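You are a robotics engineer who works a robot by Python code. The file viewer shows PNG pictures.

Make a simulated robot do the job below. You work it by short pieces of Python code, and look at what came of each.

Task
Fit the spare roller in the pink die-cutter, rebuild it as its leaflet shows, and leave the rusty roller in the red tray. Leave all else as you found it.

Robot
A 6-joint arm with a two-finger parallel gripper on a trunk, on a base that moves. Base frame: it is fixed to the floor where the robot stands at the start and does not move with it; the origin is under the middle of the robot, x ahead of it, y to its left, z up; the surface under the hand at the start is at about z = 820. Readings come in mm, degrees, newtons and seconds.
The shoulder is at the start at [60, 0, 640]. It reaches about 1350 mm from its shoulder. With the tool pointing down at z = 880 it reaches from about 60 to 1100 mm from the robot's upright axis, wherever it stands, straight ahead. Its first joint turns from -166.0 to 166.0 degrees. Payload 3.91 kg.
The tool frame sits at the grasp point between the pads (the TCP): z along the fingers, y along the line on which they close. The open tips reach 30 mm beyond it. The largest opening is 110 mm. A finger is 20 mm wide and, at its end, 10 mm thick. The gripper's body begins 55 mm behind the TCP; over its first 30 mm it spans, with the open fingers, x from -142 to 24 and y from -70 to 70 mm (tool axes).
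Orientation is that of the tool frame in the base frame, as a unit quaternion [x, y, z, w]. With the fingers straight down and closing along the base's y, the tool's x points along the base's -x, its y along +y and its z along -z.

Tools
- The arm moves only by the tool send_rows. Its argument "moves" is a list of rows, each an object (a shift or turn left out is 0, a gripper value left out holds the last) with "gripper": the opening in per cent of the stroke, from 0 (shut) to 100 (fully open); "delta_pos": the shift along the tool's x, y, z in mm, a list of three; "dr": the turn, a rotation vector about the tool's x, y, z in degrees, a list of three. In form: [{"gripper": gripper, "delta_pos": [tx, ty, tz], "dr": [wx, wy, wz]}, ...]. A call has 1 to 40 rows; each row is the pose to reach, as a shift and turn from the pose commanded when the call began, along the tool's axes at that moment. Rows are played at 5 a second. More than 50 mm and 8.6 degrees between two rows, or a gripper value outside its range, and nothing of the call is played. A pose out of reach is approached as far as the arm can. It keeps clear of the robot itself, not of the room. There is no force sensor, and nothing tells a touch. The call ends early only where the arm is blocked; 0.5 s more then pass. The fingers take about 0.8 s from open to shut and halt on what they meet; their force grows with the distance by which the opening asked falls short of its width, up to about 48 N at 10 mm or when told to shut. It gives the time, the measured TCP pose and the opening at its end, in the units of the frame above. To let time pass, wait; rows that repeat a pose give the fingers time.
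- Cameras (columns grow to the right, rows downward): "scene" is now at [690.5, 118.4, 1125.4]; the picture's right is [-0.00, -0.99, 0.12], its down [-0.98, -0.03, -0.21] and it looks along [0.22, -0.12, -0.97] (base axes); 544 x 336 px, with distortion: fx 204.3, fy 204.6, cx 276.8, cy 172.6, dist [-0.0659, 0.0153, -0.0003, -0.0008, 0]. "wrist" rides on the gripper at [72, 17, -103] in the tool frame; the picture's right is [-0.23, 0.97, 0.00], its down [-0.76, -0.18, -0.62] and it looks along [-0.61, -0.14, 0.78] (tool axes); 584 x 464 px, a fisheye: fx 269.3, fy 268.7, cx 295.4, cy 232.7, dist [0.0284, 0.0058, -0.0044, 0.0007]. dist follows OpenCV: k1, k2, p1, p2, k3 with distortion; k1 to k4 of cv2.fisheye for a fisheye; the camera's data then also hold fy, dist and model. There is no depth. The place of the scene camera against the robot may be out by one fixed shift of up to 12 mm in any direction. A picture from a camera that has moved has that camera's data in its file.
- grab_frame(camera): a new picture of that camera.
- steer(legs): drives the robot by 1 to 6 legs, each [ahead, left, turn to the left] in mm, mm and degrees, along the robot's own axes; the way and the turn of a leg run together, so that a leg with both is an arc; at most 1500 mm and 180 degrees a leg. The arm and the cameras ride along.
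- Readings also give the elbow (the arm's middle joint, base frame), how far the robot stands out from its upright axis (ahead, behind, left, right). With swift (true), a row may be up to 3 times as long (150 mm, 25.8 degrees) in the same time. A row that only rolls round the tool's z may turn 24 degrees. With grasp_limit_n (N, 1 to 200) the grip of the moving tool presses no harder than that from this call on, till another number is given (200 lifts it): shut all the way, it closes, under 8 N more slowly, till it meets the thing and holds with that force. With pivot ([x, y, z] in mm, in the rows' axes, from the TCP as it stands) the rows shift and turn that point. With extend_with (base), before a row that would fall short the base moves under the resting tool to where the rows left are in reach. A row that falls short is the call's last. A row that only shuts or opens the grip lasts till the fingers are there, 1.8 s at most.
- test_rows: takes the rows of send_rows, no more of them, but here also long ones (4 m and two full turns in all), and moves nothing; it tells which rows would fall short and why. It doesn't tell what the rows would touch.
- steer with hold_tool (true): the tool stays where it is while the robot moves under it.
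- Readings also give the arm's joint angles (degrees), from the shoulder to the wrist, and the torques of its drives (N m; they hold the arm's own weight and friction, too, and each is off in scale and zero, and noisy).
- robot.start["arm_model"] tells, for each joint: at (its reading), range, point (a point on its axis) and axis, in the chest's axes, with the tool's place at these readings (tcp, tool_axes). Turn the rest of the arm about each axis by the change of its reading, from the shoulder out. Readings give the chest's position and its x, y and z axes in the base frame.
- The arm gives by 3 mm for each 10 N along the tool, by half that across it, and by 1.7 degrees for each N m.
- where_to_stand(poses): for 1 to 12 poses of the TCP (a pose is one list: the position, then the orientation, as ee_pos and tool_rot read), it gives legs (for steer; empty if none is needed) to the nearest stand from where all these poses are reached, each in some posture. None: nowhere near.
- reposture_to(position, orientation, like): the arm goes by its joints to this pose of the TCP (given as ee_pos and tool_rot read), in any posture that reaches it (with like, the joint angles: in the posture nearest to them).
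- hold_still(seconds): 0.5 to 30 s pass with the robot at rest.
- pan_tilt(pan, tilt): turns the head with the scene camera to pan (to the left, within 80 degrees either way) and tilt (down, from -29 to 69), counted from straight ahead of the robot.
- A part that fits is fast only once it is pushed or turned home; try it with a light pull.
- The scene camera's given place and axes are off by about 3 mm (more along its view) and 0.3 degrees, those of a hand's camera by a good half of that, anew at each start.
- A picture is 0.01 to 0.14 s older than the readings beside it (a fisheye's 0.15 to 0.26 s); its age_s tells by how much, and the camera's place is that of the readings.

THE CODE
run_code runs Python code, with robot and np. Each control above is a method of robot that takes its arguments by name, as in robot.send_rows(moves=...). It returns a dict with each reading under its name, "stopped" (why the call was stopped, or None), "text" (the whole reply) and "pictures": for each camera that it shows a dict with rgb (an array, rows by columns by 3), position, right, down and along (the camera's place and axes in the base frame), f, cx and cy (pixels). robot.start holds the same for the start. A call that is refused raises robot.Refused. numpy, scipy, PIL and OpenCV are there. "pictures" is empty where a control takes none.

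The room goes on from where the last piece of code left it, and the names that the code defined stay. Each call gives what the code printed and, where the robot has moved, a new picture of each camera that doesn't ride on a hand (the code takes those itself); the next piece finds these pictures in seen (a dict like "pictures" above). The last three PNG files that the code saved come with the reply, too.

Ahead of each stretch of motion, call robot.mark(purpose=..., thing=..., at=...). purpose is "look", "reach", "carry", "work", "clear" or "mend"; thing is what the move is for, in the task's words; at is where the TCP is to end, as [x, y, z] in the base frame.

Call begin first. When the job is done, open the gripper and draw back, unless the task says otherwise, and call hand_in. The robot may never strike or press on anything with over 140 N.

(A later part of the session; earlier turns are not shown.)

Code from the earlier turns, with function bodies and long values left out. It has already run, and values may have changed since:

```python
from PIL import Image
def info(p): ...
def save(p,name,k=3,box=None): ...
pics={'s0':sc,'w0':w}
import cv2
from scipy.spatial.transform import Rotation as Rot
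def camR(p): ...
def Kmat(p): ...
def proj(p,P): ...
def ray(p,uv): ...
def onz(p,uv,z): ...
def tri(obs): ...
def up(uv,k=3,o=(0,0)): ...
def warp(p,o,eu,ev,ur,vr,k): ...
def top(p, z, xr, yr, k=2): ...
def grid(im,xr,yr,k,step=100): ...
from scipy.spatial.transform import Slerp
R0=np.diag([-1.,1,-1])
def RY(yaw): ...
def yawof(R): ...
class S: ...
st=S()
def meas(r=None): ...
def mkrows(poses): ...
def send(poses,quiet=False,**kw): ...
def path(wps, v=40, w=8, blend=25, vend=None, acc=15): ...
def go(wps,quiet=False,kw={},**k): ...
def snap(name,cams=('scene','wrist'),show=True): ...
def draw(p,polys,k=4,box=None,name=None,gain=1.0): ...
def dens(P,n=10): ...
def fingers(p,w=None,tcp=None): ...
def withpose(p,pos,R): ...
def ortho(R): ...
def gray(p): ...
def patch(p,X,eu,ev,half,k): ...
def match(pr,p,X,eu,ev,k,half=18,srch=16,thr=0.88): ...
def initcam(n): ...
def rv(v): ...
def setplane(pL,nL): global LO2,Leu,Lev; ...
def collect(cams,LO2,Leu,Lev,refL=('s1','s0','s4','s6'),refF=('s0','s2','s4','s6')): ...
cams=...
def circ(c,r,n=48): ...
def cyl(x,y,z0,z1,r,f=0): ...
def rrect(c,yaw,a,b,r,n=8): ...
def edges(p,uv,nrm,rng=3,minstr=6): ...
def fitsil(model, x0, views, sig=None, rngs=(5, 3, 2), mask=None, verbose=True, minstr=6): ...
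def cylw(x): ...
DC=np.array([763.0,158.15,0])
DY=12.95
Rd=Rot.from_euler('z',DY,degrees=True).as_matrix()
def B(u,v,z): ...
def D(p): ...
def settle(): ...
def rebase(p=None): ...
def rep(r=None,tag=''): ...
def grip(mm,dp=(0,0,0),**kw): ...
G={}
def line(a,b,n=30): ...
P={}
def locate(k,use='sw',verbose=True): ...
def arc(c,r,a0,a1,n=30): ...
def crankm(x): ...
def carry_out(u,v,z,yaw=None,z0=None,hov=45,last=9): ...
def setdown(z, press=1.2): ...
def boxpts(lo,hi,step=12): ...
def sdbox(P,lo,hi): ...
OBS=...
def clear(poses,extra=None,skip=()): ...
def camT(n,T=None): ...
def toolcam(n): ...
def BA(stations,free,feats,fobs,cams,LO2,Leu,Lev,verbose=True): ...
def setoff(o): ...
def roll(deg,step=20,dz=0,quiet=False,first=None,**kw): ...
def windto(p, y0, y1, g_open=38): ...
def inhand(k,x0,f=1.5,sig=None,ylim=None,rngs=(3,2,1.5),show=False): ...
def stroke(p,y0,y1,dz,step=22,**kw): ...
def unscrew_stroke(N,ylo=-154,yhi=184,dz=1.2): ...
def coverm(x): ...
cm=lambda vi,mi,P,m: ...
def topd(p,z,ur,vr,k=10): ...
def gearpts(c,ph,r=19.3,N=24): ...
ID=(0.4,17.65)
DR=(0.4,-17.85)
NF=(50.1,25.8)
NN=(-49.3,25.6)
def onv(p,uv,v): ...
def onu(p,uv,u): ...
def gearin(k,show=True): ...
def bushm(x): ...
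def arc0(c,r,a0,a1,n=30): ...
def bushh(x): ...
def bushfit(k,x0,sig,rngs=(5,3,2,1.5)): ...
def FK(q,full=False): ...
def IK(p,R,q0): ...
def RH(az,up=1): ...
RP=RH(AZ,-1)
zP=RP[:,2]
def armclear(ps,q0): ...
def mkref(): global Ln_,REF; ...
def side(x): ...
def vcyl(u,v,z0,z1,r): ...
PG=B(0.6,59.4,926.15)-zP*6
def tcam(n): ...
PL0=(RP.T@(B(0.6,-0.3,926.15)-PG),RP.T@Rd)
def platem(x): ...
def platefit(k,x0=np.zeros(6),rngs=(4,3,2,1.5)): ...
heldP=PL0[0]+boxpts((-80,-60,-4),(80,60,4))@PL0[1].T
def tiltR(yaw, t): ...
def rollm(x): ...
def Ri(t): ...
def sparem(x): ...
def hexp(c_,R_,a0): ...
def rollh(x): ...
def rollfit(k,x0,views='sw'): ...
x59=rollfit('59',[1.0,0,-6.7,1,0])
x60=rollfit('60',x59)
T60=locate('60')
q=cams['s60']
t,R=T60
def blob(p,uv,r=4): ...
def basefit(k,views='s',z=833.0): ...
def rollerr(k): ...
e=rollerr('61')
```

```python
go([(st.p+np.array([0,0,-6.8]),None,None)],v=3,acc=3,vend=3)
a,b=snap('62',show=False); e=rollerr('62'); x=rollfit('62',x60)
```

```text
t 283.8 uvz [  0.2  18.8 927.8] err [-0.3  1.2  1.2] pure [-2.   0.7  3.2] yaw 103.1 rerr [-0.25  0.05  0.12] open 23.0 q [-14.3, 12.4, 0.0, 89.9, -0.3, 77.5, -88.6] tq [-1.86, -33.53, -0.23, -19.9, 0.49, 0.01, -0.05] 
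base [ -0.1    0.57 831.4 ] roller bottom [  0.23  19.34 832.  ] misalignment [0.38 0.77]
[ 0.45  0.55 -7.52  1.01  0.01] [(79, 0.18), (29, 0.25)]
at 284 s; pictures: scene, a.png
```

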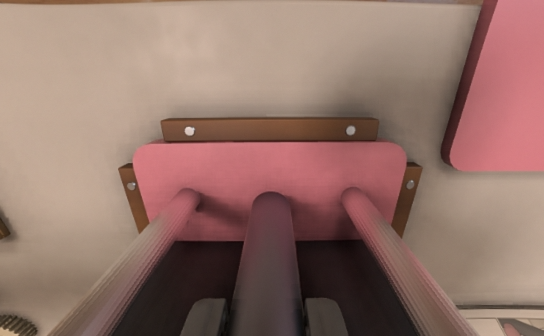

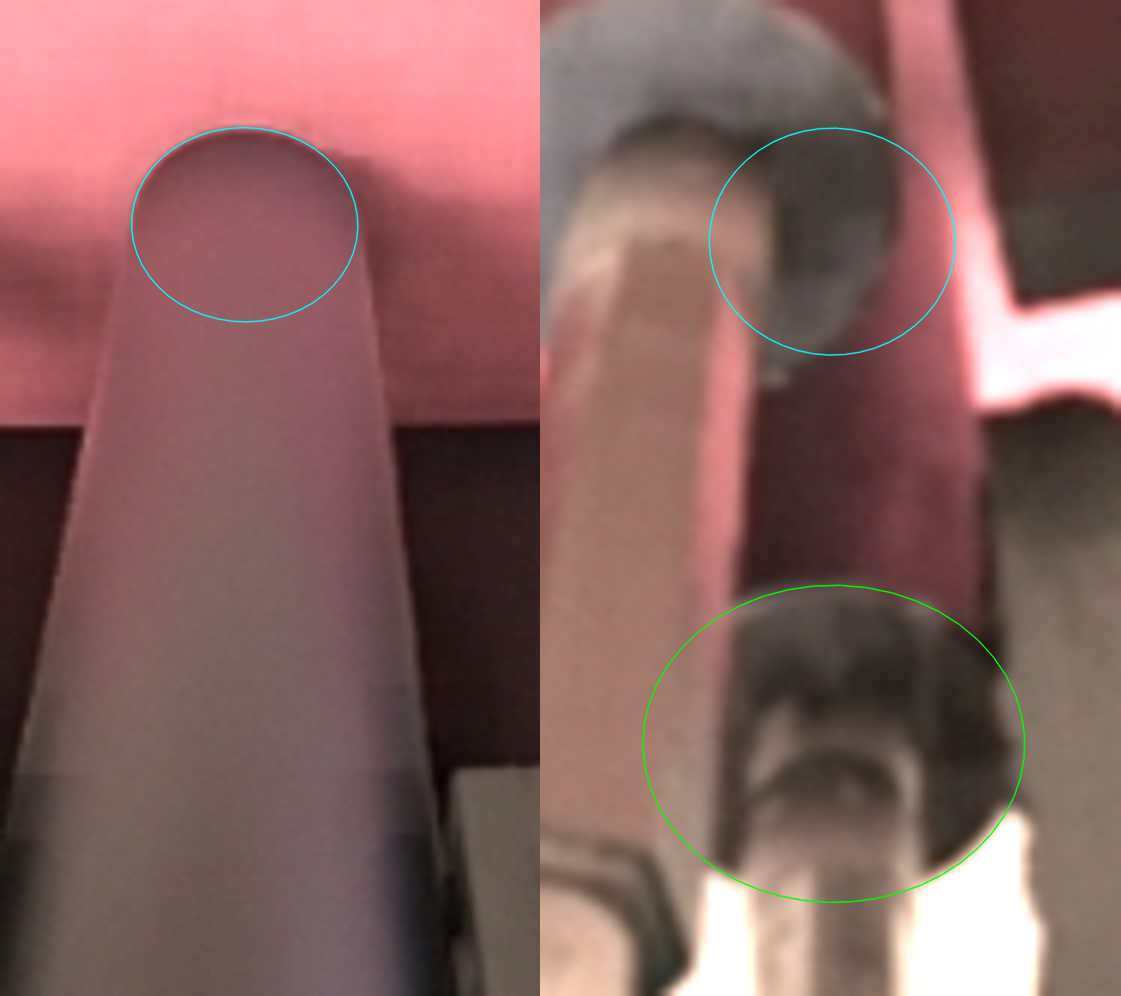

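```python
import inspect
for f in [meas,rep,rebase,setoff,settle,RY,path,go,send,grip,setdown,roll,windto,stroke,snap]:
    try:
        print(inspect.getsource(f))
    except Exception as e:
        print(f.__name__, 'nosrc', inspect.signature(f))
print(D(st.p), st.g)
print(P); print(G)
snap('63',True)
```

```text
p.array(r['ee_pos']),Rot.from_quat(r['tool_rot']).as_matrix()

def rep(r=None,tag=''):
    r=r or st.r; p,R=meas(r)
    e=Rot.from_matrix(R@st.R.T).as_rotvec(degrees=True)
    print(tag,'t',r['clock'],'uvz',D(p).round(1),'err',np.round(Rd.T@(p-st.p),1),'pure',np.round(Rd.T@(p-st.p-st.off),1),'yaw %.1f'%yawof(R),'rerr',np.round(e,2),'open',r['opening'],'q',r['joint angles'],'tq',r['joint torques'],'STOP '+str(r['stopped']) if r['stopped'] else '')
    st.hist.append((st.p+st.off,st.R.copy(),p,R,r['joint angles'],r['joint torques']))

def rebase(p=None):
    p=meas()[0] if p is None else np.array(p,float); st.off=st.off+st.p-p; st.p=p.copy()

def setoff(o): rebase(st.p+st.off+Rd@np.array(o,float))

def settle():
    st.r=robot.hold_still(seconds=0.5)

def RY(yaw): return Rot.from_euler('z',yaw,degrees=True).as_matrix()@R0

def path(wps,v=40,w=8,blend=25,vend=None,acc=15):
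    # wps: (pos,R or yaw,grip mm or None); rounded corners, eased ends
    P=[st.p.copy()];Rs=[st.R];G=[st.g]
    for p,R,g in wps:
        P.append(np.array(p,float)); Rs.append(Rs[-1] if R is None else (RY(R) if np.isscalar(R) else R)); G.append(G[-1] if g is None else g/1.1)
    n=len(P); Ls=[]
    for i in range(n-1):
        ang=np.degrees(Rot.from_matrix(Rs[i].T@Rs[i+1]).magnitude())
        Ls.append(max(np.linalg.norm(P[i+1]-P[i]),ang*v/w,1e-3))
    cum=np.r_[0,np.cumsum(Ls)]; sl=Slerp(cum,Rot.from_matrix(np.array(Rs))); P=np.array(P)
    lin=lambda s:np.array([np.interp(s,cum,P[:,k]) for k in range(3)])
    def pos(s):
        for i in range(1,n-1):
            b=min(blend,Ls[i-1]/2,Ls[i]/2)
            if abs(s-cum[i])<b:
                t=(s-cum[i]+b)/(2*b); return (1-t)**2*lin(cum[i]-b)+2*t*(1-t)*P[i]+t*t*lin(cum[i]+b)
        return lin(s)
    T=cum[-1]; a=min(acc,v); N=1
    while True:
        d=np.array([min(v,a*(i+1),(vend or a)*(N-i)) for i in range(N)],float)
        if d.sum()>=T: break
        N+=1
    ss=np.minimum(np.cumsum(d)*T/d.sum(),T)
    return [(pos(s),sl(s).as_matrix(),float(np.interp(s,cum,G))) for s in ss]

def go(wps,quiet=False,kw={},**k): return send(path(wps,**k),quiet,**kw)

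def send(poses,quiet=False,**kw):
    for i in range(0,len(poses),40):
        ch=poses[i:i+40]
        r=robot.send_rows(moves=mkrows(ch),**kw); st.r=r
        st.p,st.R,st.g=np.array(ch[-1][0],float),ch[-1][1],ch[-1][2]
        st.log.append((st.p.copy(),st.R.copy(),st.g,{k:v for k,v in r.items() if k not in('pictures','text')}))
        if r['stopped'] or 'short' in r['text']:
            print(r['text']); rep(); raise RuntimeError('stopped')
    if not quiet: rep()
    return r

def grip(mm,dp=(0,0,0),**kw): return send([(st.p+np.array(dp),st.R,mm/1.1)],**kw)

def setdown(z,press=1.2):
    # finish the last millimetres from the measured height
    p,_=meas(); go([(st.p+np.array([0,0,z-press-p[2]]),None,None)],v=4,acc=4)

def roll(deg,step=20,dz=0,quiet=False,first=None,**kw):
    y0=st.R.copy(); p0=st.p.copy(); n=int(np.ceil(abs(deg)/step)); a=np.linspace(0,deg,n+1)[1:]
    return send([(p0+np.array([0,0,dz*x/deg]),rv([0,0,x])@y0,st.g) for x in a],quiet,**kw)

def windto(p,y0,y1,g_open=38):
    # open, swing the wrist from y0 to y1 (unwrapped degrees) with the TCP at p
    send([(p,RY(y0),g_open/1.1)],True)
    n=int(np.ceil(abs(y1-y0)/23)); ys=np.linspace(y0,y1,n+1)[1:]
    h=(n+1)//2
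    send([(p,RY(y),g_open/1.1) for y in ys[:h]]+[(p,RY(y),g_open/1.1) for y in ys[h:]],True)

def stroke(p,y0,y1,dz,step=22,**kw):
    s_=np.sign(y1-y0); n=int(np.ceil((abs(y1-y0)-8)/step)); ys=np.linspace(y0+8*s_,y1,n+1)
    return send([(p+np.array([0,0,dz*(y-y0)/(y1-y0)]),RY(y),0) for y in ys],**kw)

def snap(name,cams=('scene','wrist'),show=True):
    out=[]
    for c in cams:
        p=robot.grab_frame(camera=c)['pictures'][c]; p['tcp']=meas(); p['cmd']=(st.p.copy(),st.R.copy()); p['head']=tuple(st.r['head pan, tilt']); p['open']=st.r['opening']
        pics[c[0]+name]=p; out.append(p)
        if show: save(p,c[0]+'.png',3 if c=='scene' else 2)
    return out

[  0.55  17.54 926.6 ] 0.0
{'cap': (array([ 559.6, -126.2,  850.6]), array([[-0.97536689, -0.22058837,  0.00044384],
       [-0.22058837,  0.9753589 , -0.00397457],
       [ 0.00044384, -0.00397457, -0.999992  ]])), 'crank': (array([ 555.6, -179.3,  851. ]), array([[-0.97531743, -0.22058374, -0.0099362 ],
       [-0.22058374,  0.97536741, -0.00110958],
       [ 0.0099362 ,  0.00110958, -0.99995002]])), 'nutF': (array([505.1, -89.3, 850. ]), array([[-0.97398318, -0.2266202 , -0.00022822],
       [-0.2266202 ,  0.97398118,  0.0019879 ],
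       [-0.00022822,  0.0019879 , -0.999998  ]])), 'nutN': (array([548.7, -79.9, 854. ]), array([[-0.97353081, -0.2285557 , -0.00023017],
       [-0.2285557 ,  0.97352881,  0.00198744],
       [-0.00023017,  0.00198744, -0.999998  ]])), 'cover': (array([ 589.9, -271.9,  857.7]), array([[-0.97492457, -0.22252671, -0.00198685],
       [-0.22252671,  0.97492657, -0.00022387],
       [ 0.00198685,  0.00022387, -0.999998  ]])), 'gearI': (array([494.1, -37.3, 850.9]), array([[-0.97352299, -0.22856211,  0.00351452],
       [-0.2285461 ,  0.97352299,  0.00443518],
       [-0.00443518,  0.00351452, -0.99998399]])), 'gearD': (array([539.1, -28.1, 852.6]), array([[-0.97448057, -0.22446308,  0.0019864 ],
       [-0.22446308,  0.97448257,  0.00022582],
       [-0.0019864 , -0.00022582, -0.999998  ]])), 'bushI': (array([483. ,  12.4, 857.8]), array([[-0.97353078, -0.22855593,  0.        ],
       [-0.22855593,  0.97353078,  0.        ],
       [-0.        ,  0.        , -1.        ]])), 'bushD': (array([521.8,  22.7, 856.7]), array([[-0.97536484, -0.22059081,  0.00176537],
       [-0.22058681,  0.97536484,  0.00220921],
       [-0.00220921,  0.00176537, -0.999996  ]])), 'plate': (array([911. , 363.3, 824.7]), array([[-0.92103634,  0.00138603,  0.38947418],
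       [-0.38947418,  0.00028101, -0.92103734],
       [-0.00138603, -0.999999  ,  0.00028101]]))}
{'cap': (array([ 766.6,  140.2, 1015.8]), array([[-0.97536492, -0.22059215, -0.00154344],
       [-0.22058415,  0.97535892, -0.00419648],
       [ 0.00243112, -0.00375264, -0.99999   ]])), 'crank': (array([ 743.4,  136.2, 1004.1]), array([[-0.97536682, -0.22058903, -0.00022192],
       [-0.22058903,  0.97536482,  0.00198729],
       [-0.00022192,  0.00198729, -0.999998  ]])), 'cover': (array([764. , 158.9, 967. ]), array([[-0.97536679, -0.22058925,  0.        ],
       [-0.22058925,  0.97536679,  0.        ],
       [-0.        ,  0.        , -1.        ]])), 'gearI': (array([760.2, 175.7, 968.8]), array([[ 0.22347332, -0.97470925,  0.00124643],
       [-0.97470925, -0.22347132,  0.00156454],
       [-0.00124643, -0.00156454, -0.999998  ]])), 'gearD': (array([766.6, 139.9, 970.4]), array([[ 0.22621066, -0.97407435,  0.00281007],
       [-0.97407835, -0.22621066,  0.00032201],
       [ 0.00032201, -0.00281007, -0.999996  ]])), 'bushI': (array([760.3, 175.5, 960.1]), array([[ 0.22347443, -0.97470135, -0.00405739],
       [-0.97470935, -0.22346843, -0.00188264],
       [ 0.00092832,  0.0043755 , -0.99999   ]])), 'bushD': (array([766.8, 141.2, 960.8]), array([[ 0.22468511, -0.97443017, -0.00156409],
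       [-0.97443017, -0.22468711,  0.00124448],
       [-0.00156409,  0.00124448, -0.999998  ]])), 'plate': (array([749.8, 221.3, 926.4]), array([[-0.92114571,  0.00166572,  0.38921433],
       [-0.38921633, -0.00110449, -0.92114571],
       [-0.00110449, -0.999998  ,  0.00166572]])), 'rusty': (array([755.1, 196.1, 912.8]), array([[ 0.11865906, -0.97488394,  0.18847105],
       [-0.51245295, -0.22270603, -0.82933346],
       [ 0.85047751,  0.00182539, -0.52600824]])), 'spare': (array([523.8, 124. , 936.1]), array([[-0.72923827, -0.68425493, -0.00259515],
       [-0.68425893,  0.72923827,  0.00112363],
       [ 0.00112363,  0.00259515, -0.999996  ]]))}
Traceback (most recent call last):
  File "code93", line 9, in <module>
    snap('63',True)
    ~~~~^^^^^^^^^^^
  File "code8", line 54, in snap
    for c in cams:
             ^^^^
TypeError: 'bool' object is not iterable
at 284 s; pictures: none, as the robot has not moved
```

```python
snap('63')
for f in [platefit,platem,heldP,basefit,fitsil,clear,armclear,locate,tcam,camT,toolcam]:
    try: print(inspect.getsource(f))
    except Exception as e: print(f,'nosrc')
print(PL0, RP, zP, PG)
```

```text
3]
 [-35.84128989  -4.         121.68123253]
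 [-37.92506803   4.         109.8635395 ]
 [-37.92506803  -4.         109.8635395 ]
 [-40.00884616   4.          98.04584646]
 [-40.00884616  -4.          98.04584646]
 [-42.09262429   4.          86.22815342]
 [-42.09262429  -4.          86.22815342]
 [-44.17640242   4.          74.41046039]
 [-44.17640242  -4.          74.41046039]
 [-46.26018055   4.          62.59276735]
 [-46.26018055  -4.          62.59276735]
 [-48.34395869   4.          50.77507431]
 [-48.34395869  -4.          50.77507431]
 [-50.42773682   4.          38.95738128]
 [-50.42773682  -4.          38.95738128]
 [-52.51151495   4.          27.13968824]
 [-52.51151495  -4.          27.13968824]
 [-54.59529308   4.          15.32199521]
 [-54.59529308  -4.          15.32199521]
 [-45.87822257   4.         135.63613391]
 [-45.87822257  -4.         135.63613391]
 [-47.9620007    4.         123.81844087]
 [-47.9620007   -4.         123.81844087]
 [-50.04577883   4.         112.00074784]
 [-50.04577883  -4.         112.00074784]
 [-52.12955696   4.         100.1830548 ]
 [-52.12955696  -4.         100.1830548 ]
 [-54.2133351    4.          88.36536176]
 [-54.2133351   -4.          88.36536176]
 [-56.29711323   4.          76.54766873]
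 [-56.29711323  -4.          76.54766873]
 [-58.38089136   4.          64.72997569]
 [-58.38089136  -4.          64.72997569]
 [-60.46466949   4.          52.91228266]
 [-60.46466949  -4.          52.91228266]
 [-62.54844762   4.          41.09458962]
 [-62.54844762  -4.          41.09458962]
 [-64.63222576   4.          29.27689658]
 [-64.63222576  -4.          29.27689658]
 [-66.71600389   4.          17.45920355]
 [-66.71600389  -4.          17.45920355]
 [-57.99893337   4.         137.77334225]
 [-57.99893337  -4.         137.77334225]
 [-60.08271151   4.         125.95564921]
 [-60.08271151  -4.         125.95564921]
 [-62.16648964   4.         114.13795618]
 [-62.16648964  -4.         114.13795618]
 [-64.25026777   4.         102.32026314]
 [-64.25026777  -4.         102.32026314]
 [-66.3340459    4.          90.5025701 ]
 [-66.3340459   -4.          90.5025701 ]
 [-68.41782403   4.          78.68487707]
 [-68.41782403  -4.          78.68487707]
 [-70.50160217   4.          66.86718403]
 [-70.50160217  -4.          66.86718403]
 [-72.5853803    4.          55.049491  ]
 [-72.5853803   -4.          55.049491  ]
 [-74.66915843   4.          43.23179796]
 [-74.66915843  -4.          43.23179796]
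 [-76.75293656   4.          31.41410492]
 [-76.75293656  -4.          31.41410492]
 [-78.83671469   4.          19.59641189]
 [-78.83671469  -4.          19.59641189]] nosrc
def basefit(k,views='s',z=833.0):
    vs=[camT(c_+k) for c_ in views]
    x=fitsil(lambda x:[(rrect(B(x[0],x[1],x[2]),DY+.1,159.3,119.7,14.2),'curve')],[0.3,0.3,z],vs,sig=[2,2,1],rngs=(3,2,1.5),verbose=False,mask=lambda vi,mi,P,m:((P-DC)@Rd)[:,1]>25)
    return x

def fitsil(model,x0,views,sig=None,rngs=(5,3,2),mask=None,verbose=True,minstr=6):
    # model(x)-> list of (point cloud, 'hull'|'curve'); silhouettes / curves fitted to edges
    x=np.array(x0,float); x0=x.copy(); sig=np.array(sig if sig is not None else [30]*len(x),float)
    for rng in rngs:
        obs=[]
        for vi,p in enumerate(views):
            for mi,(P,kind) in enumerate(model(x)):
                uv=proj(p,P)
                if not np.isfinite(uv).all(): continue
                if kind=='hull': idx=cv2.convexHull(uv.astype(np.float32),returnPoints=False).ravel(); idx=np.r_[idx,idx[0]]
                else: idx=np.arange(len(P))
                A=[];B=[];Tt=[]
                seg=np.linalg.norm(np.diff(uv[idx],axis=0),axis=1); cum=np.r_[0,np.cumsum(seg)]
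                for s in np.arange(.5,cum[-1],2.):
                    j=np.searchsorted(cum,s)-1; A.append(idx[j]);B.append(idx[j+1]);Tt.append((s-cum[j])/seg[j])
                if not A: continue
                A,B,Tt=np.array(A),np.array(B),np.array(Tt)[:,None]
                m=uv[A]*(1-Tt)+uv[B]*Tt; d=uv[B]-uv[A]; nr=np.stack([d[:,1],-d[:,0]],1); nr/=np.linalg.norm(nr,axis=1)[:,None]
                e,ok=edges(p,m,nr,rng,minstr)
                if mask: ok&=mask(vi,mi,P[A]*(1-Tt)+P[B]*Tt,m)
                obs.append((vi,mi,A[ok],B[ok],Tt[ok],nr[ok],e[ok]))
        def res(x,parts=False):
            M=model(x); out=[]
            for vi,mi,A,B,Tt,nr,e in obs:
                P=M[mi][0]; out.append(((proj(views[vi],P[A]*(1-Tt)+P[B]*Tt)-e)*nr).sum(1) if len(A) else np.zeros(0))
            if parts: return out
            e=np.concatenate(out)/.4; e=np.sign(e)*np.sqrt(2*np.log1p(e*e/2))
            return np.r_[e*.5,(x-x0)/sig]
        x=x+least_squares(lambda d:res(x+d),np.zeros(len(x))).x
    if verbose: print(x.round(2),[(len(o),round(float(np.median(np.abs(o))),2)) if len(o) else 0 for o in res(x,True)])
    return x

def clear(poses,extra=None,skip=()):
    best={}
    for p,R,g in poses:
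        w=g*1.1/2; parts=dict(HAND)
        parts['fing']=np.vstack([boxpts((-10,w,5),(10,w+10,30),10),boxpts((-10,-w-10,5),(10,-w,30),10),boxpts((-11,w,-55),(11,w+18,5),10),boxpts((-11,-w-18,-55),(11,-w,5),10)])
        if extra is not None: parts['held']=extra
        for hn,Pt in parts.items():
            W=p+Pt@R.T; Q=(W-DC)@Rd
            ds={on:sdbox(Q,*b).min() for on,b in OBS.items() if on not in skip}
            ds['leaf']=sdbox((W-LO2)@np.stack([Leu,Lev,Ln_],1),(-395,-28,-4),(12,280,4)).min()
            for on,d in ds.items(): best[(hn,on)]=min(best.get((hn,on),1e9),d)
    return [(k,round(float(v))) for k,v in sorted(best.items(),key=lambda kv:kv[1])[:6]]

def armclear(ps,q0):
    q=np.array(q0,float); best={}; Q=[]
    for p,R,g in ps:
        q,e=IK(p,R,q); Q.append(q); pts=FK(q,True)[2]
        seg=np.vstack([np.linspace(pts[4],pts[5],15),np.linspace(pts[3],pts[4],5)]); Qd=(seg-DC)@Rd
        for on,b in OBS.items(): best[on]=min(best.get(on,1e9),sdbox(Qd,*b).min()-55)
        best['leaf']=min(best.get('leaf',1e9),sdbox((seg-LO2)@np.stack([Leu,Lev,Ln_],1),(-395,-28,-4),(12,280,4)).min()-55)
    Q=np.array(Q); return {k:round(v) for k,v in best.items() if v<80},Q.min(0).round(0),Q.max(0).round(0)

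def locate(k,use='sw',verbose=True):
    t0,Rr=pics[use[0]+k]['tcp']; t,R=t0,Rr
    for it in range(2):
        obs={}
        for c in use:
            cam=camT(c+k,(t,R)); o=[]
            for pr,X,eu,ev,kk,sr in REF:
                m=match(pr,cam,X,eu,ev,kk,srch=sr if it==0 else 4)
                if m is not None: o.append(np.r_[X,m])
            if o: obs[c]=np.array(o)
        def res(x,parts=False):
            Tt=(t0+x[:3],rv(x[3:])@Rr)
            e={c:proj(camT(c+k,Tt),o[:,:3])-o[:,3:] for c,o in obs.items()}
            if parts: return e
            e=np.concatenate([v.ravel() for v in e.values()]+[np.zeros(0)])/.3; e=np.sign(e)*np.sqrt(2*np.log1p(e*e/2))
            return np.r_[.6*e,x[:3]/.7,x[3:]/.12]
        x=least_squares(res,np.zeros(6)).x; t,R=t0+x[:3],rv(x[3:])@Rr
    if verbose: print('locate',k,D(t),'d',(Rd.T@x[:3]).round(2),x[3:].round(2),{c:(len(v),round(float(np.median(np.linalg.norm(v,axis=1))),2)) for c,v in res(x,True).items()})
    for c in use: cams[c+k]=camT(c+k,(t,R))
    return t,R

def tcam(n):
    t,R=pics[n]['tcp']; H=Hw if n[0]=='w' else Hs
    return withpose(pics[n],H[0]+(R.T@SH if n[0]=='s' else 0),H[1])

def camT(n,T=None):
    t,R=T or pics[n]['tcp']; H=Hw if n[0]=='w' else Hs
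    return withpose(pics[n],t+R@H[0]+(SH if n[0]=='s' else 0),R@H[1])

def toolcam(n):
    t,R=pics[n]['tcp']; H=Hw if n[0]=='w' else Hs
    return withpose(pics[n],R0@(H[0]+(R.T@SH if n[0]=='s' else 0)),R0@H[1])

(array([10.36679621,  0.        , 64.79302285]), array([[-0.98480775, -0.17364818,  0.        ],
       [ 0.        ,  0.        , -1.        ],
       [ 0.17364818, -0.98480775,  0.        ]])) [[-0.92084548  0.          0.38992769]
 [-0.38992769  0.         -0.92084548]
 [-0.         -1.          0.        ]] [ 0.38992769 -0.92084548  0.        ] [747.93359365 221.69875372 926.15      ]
at 284 s; pictures: s.png, w.png
```

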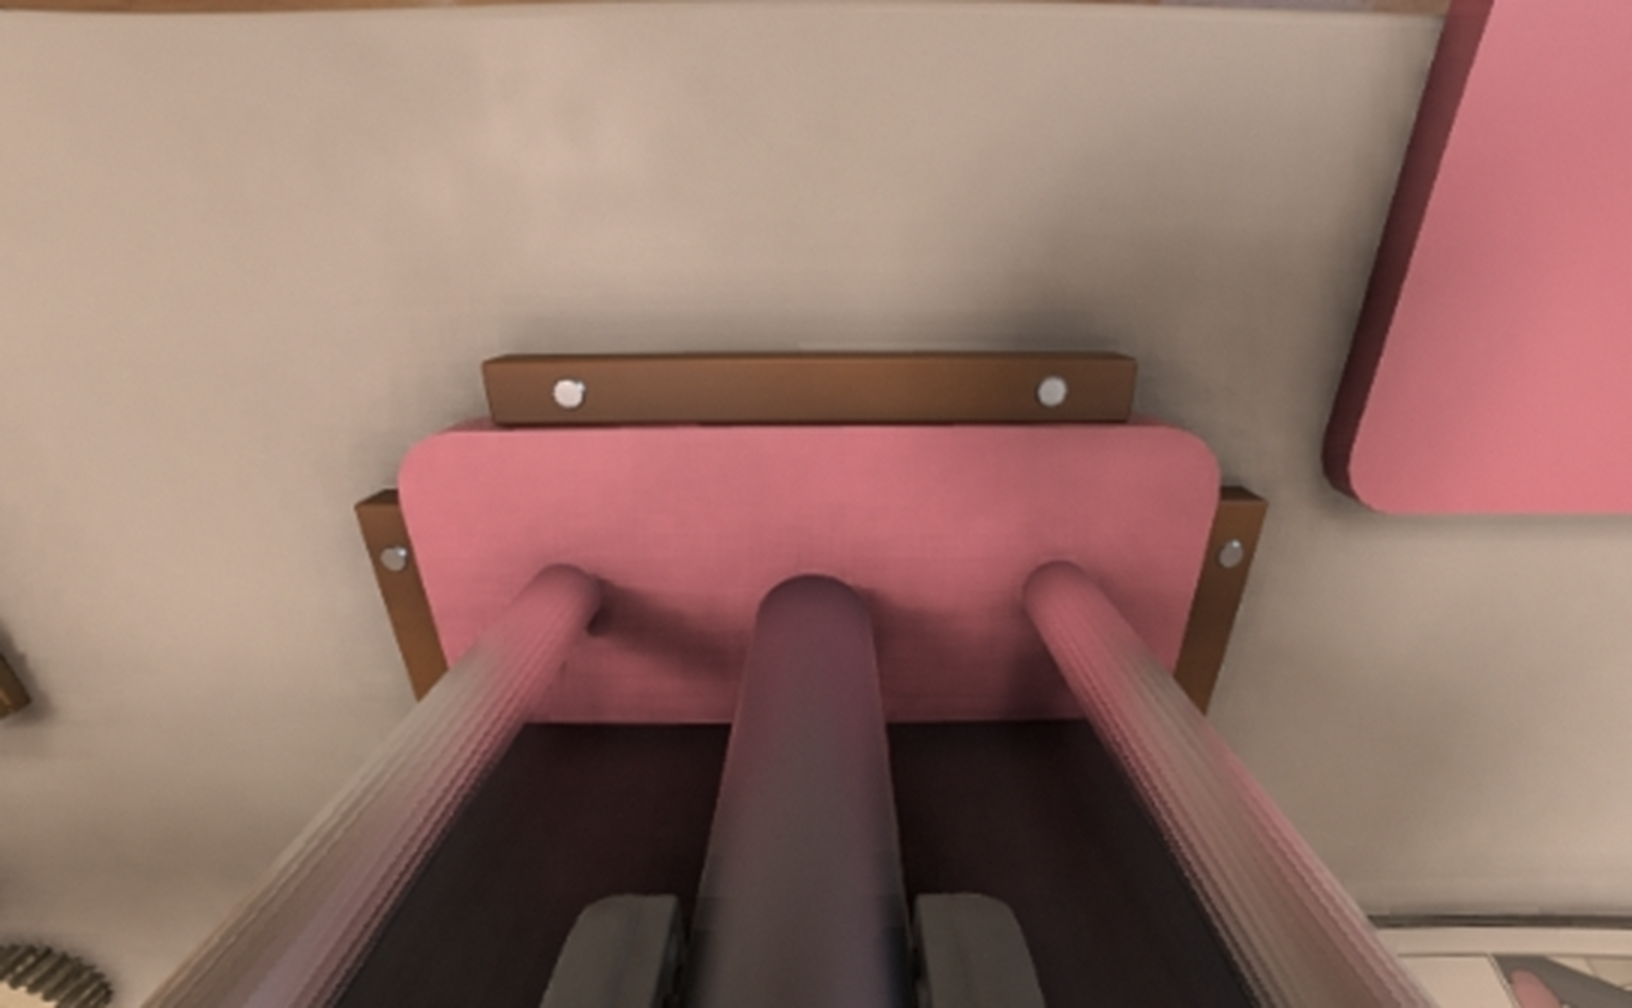

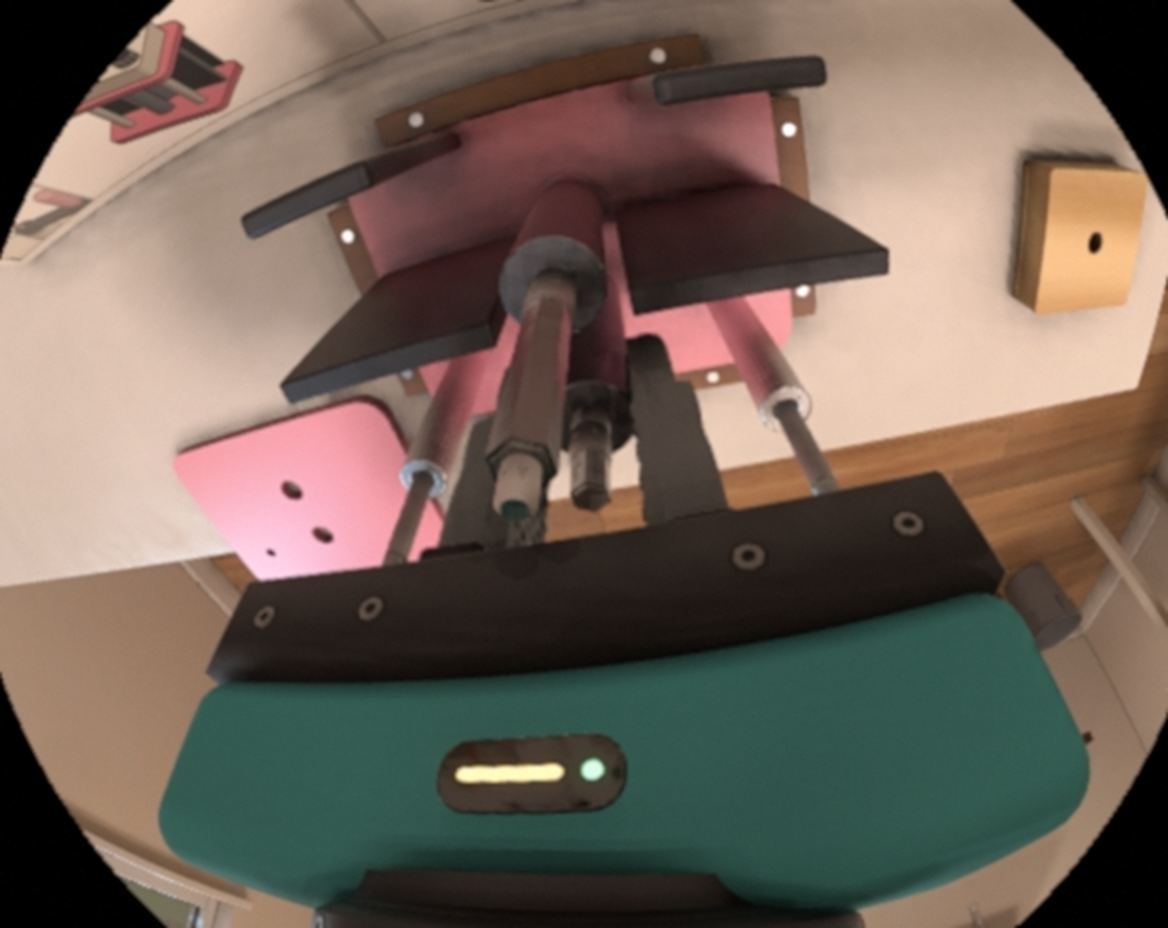

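```python
print(heldP.shape, OBS)
rep()
# earlier log round the plate
idx=[i for i,l in enumerate(st.log) if abs(l[1][2,2])<0.8]
for i in range(idx[0]-2,idx[-1]+3):
    l=st.log[i]; print(i,D(l[0]).round(1),(Rd.T@l[1][:,2]).round(2),(Rd.T@l[1][:,0]).round(2),round(l[2]*1.1),l[3]['joint angles'],l[3]['joint torques'])
```

```text
(308, 3) {'table': ((-338, -490, 780), (700, 130, 820.6)), 'wall': ((-900, -600, 0), (900, -488, 2000)), 'dc': ((-92, -72, 820), (92, 72, 834)), 'shaft': ((-5, -23, 820), (5, -13, 994)), 'rodF': ((47, 23, 820), (53, 29, 965)), 'rodN': ((-53, 23, 820), (-47, 29, 965)), 'guides': ((-79, -56, 820), (79, -6, 922)), 'tubeF': ((43, 19, 820), (57, 33, 922)), 'tubeN': ((-57, 19, 820), (-42, 33, 922)), 'plate': ((110, 41, 820), (270, 161, 829)), 'cover': ((-331, -428, 820), (-198, -333, 865)), 'crank': ((-322, -296, 820), (-240, -270, 863)), 'tray': ((-150, -415, 820), (30, -325, 852)), 'block': ((-275, -15, 820), (-204, 56, 842))}
 t 283.8 uvz [  0.2  18.8 927.8] err [-0.3  1.2  1.2] pure [-2.   0.7  3.2] yaw 103.1 rerr [-0.25  0.05  0.12] open 23.0 q [-14.3, 12.4, 0.0, 89.9, -0.3, 77.5, -88.6] tq [-1.86, -33.53, -0.23, -19.9, 0.49, 0.01, -0.05] 
110 [-264.   -78.   856.2] [ 0.  0. -1.] [-1. -0.  0.] 0 [-2.8, -10.5, 0.0, 123.2, 0.2, 67.2, -10.1] [-1.37, -10.1, 0.3, -19.26, -0.03, -0.29, -0.01]
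111 [-264.   -78.   856.2] [ 0.  0. -1.] [-1. -0.  0.] 32 [-2.8, -10.5, 0.0, 123.2, 0.2, 67.2, -10.1] [-1.37, -12.89, -0.35, -20.49, -0.07, -0.22, 0.01]
112 [-10.  119.5 926.3] [ 0.17 -0.98 -0.  ] [-0.98 -0.17  0.  ] 32 [-38.3, 20.6, 0.0, 100.9, -81.7, 103.0, 32.7] [-1.62, -41.64, -0.61, -19.05, -1.26, 0.71, 0.08]
113 [ -0.4  65.3 926.2] [ 0.17 -0.98 -0.  ] [-0.98 -0.17  0.  ] 26 [-34.0, 19.7, 0.0, 102.6, -83.9, 99.3, 32.8] [-1.24, -40.55, -0.32, -18.33, -1.43, 0.85, 0.17]
114 [ -0.4  65.3 926.2] [ 0.17 -0.98 -0.  ] [-0.98 -0.17  0.  ] 0 [-34.0, 19.7, 0.0, 102.6, -84.1, 99.3, 33.1] [-0.94, -39.98, -0.02, -18.45, -1.02, 0.78, 0.08]
115 [ -0.4  65.3 938.2] [ 0.17 -0.98 -0.  ] [-0.98 -0.17  0.  ] 0 [-34.0, 19.1, 0.0, 102.0, -84.0, 99.3, 32.0] [-1.59, -41.82, -0.7, -20.09, -1.84, 1.23, 0.27]
116 [  -0.4   65.3 1016.2] [ 0.17 -0.98 -0.  ] [-0.98 -0.17  0.  ] 0 [-34.1, 16.2, 0.0, 97.5, -85.3, 100.1, 24.4] [-1.76, -40.44, -0.24, -20.39, -1.97, 0.74, 0.15]
117 [190. 166. 836.] [ 0.17 -0.98 -0.  ] [-0.98 -0.17  0.  ] 0 [-35.7, 42.3, 0.0, 74.5, -84.0, 101.3, 27.8] [-1.29, -61.52, -0.28, -20.86, -1.71, 1.02, 0.1]
118 [190.  166.  825.1] [ 0.17 -0.98  0.  ] [-0.98 -0.17  0.  ] 0 [-35.6, 42.8, 0.0, 74.9, -84.0, 101.2, 28.6] [-1.49, -61.91, -0.28, -20.3, -1.52, 0.73, 0.08]
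119 [190.  166.  824.1] [ 0.17 -0.98  0.  ] [-0.98 -0.17  0.  ] 0 [-35.6, 42.7, 0.0, 75.0, -84.0, 101.2, 28.7] [-0.9, -59.48, -0.46, -19.79, -1.52, 0.68, 0.36]
120 [190.  166.  824.1] [ 0.17 -0.98  0.  ] [-0.98 -0.17  0.  ] 26 [-35.6, 42.8, 0.0, 74.9, -84.0, 101.3, 28.6] [-0.66, -60.74, -0.32, -19.66, -1.45, 0.64, 0.18]
121 [178.4 215.4 834.3] [ 0.18 -0.98 -0.01] [-0.98 -0.18  0.02] 26 [-38.7, 43.0, 0.0, 73.3, -82.6, 103.4, 26.0] [-1.8, -60.59, -0.55, -19.95, -1.52, 0.81, 0.24]
122 [  0.4  78.7 940.2] [ 0.   -0.85 -0.53] [ 0.   -0.53  0.85] 34 [-32.1, 18.0, 0.0, 91.4, -53.7, 95.0, -63.2] [-1.17, -40.19, -0.26, -20.62, -1.15, 0.45, -0.01]
123 [  0.4  36.3 913.7] [ 0.   -0.85 -0.53] [-0.   -0.53  0.85] 33 [-29.1, 17.5, 0.0, 95.0, -54.6, 90.8, -62.3] [-1.66, -39.49, -1.04, -20.42, -1.21, 0.49, 0.06]
124 [  0.4  36.3 913.7] [ 0.   -0.85 -0.53] [-0.   -0.53  0.85] 0 [-29.1, 17.5, 0.0, 95.0, -54.7, 90.9, -62.3] [-0.57, -38.83, -0.07, -19.71, -0.97, 0.54, -0.01]
125 [  0.4  36.3 945.7] [ 0.   -0.85 -0.53] [-0.   -0.53  0.85] 0 [-28.9, 16.7, 0.0, 92.7, -54.7, 92.6, -65.0] [-0.99, -41.49, -0.25, -22.21, -1.89, 0.85, 0.06]
126 [-170. -355.  985.] [ 0.53  0.   -0.85] [-0.85 -0.   -0.53] 0 [26.2, -2.4, 0.0, 105.1, 24.2, 53.9, -49.6] [-0.74, -24.75, -0.43, -23.65, 0.94, -0.91, 0.02]
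127 [ -80. -370.  864.] [ 0.53  0.   -0.85] [-0.85 -0.   -0.53] 0 [22.2, 7.9, 0.0, 106.1, 27.3, 42.0, -51.8] [-1.27, -33.4, -0.27, -22.67, 0.64, -0.81, -0.05]
at 284 s; pictures: none, as the robot has not moved
```

```python
OBS['spare']=((-12,6,820),(13,30,949))
PT=P['plate'][0]
print(D(PT))
pre=PT-52*zP+np.array([0,0,2.])
Rm=Slerp([0,1],Rot.from_matrix(np.array([st.R,RP])))
wps=[(B(0.5,18,1035),None,33),(B(90,170,1010),Rm(0.6).as_matrix(),30),(pre+[0,0,60],RP,26),(pre,RP,26)]
ps=path(wps,v=42,w=8,blend=30)
print(len(ps)); print(clear(ps[4:],skip=())); print(armclear(ps,st.r['joint angles']))
robot.mark(purpose='clear',thing='spare roller',at=list(B(0.5,18,1035)))
grip(33)
go([(B(0.5,17.8,1030),None,33)],v=35,acc=12)
settle(); snap('64')
```

```text
[190.21 166.77 824.7 ]
21
[(('fing', 'plate'), 26), (('fing', 'rodF'), 40), (('fing', 'shaft'), 43), (('fing', 'spare'), 49), (('fing', 'rodN'), 51), (('fing', 'table'), 57)]
({}, array([-39.,  11.,   0.,  70., -84.,  72., -89.]), array([-14.,  45.,   0.,  89.,  -0., 104.,  27.]))
 t 284.4 uvz [  1.7  19.3 926. ] err [ 1.1  1.7 -0.6] pure [-0.6  1.2  1.4] yaw 103.1 rerr [0.07 0.09 0.12] open 33.2 q [-14.2, 12.5, 0.0, 90.1, 0.2, 77.3, -88.8] tq [-1.54, -36.23, 0.08, -20.5, 0.09, 0.03, -0.02] 
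 t 285.9 uvz [   0.6   19.7 1028. ] err [ 0.1  1.9 -2. ] pure [-1.6  1.4  0. ] yaw 103.1 rerr [0.07 0.09 0.12] open 33.2 q [-14.2, 11.9, 0.0, 80.1, 0.2, 87.8, -88.8] tq [-1.64, -35.43, -0.86, -20.74, -0.03, 0.06, 0.08]
at 286 s; pictures: scene, s.png, w.png
```

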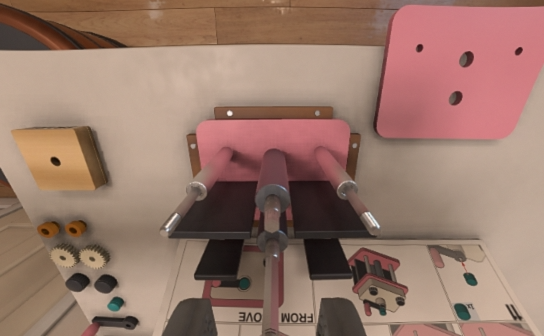

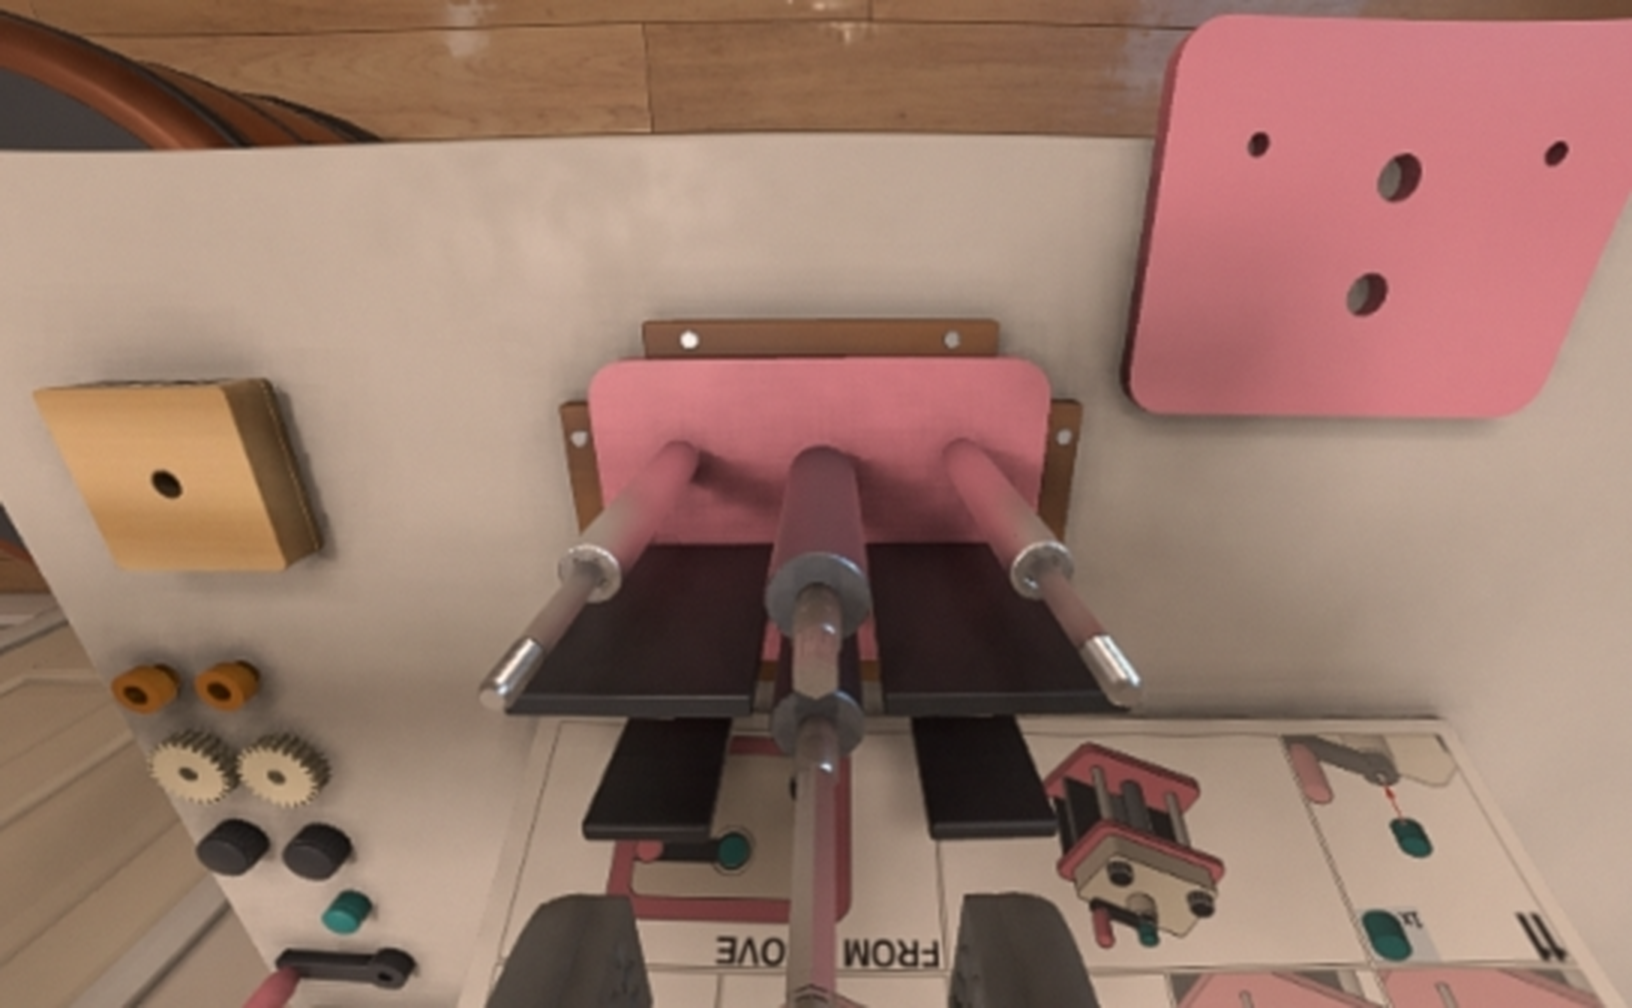

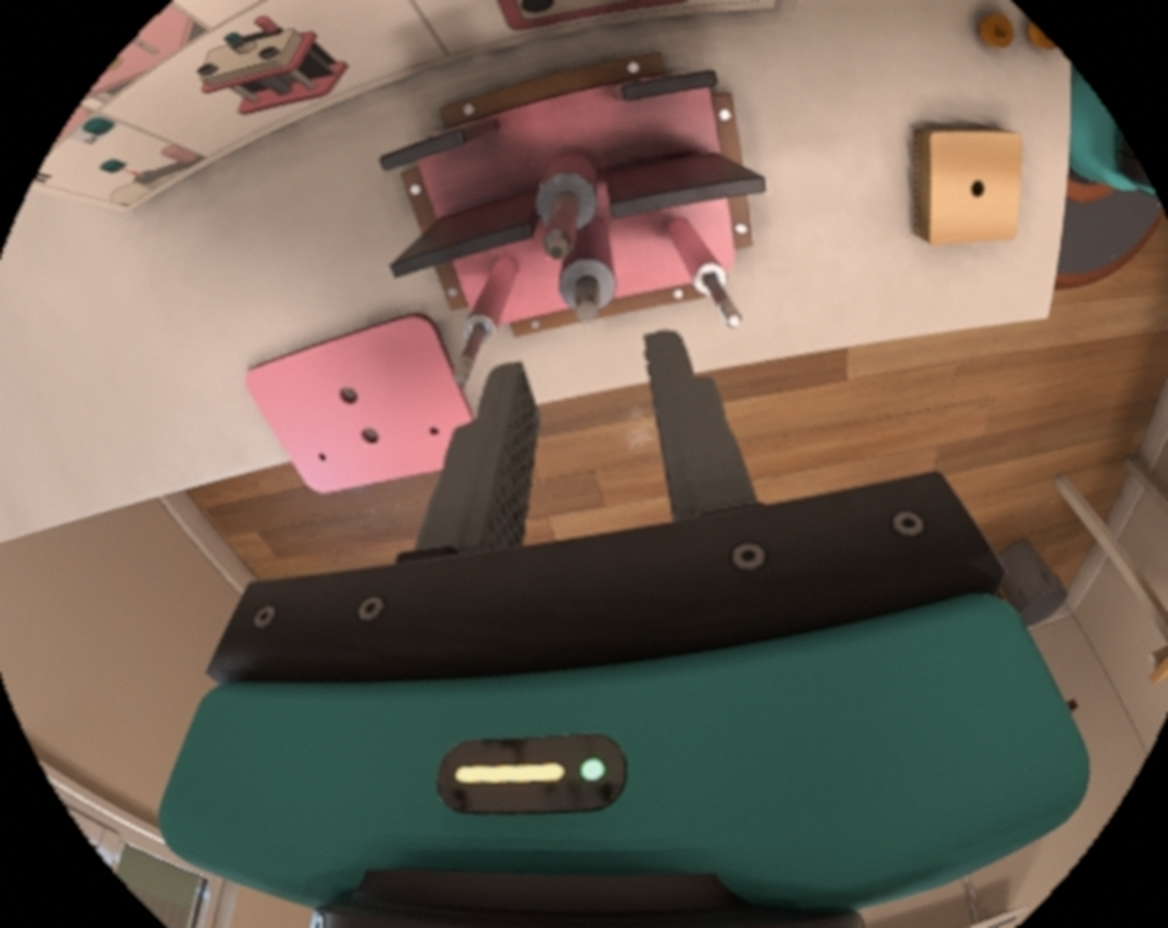

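```python
print(NF,NN,ID,DR)
cs,cw=camT('s64'),camT('w64')
def Bc(a,z): return B(a[0],a[1],z)
idc=(0.4,17.65); drc=(0.4,-17.85); nf=(50.1,25.8); nn=(-49.3,25.6)
pol=[circ(Bc(idc,921.5),12.3),hexp(Bc(idc,948.5),4.6,DY+90),circ(Bc(drc,921.5),12.3),hexp(Bc(drc,984.5),4.6,DY+90),circ(Bc(nf,922),7),circ(Bc(nn,922),7),circ(Bc(nf,965),1.5),circ(Bc(nn,965),1.5),rrect(B(0.3,0.3,833),DY+.1,159.3,119.7,14.2)]
draw(cs,pol,7,(150,100,390,336),'a.png',gain=1.2)
draw(cw,pol,8,(215,65,385,195),'b.png',gain=1.2)
c0=B(190.21,166.77,824.7)+RP@PL0[0]
print(D(c0))
pp=[rrect(np.r_[c0[:2],828.5],DY,159.3,119.7,14.2)]+[circ(np.r_[c0[:2],828.5]+Rd@np.array([a,b,0]),r) for a,b,r in [(49.65,26.1,3.3),(-49.65,26.1,3.3),(0,17.75,6.8),(0,-17.75,6.8)]]
draw(cs,pp,7,(364,0,544,150),'c.png')
```

```text
(50.1, 25.8) (-49.3, 25.6) (0.4, 17.65) (0.4, -17.85)
[191.25 101.16 824.7 ]
at 286 s; pictures: a.png, b.png, c.png
```

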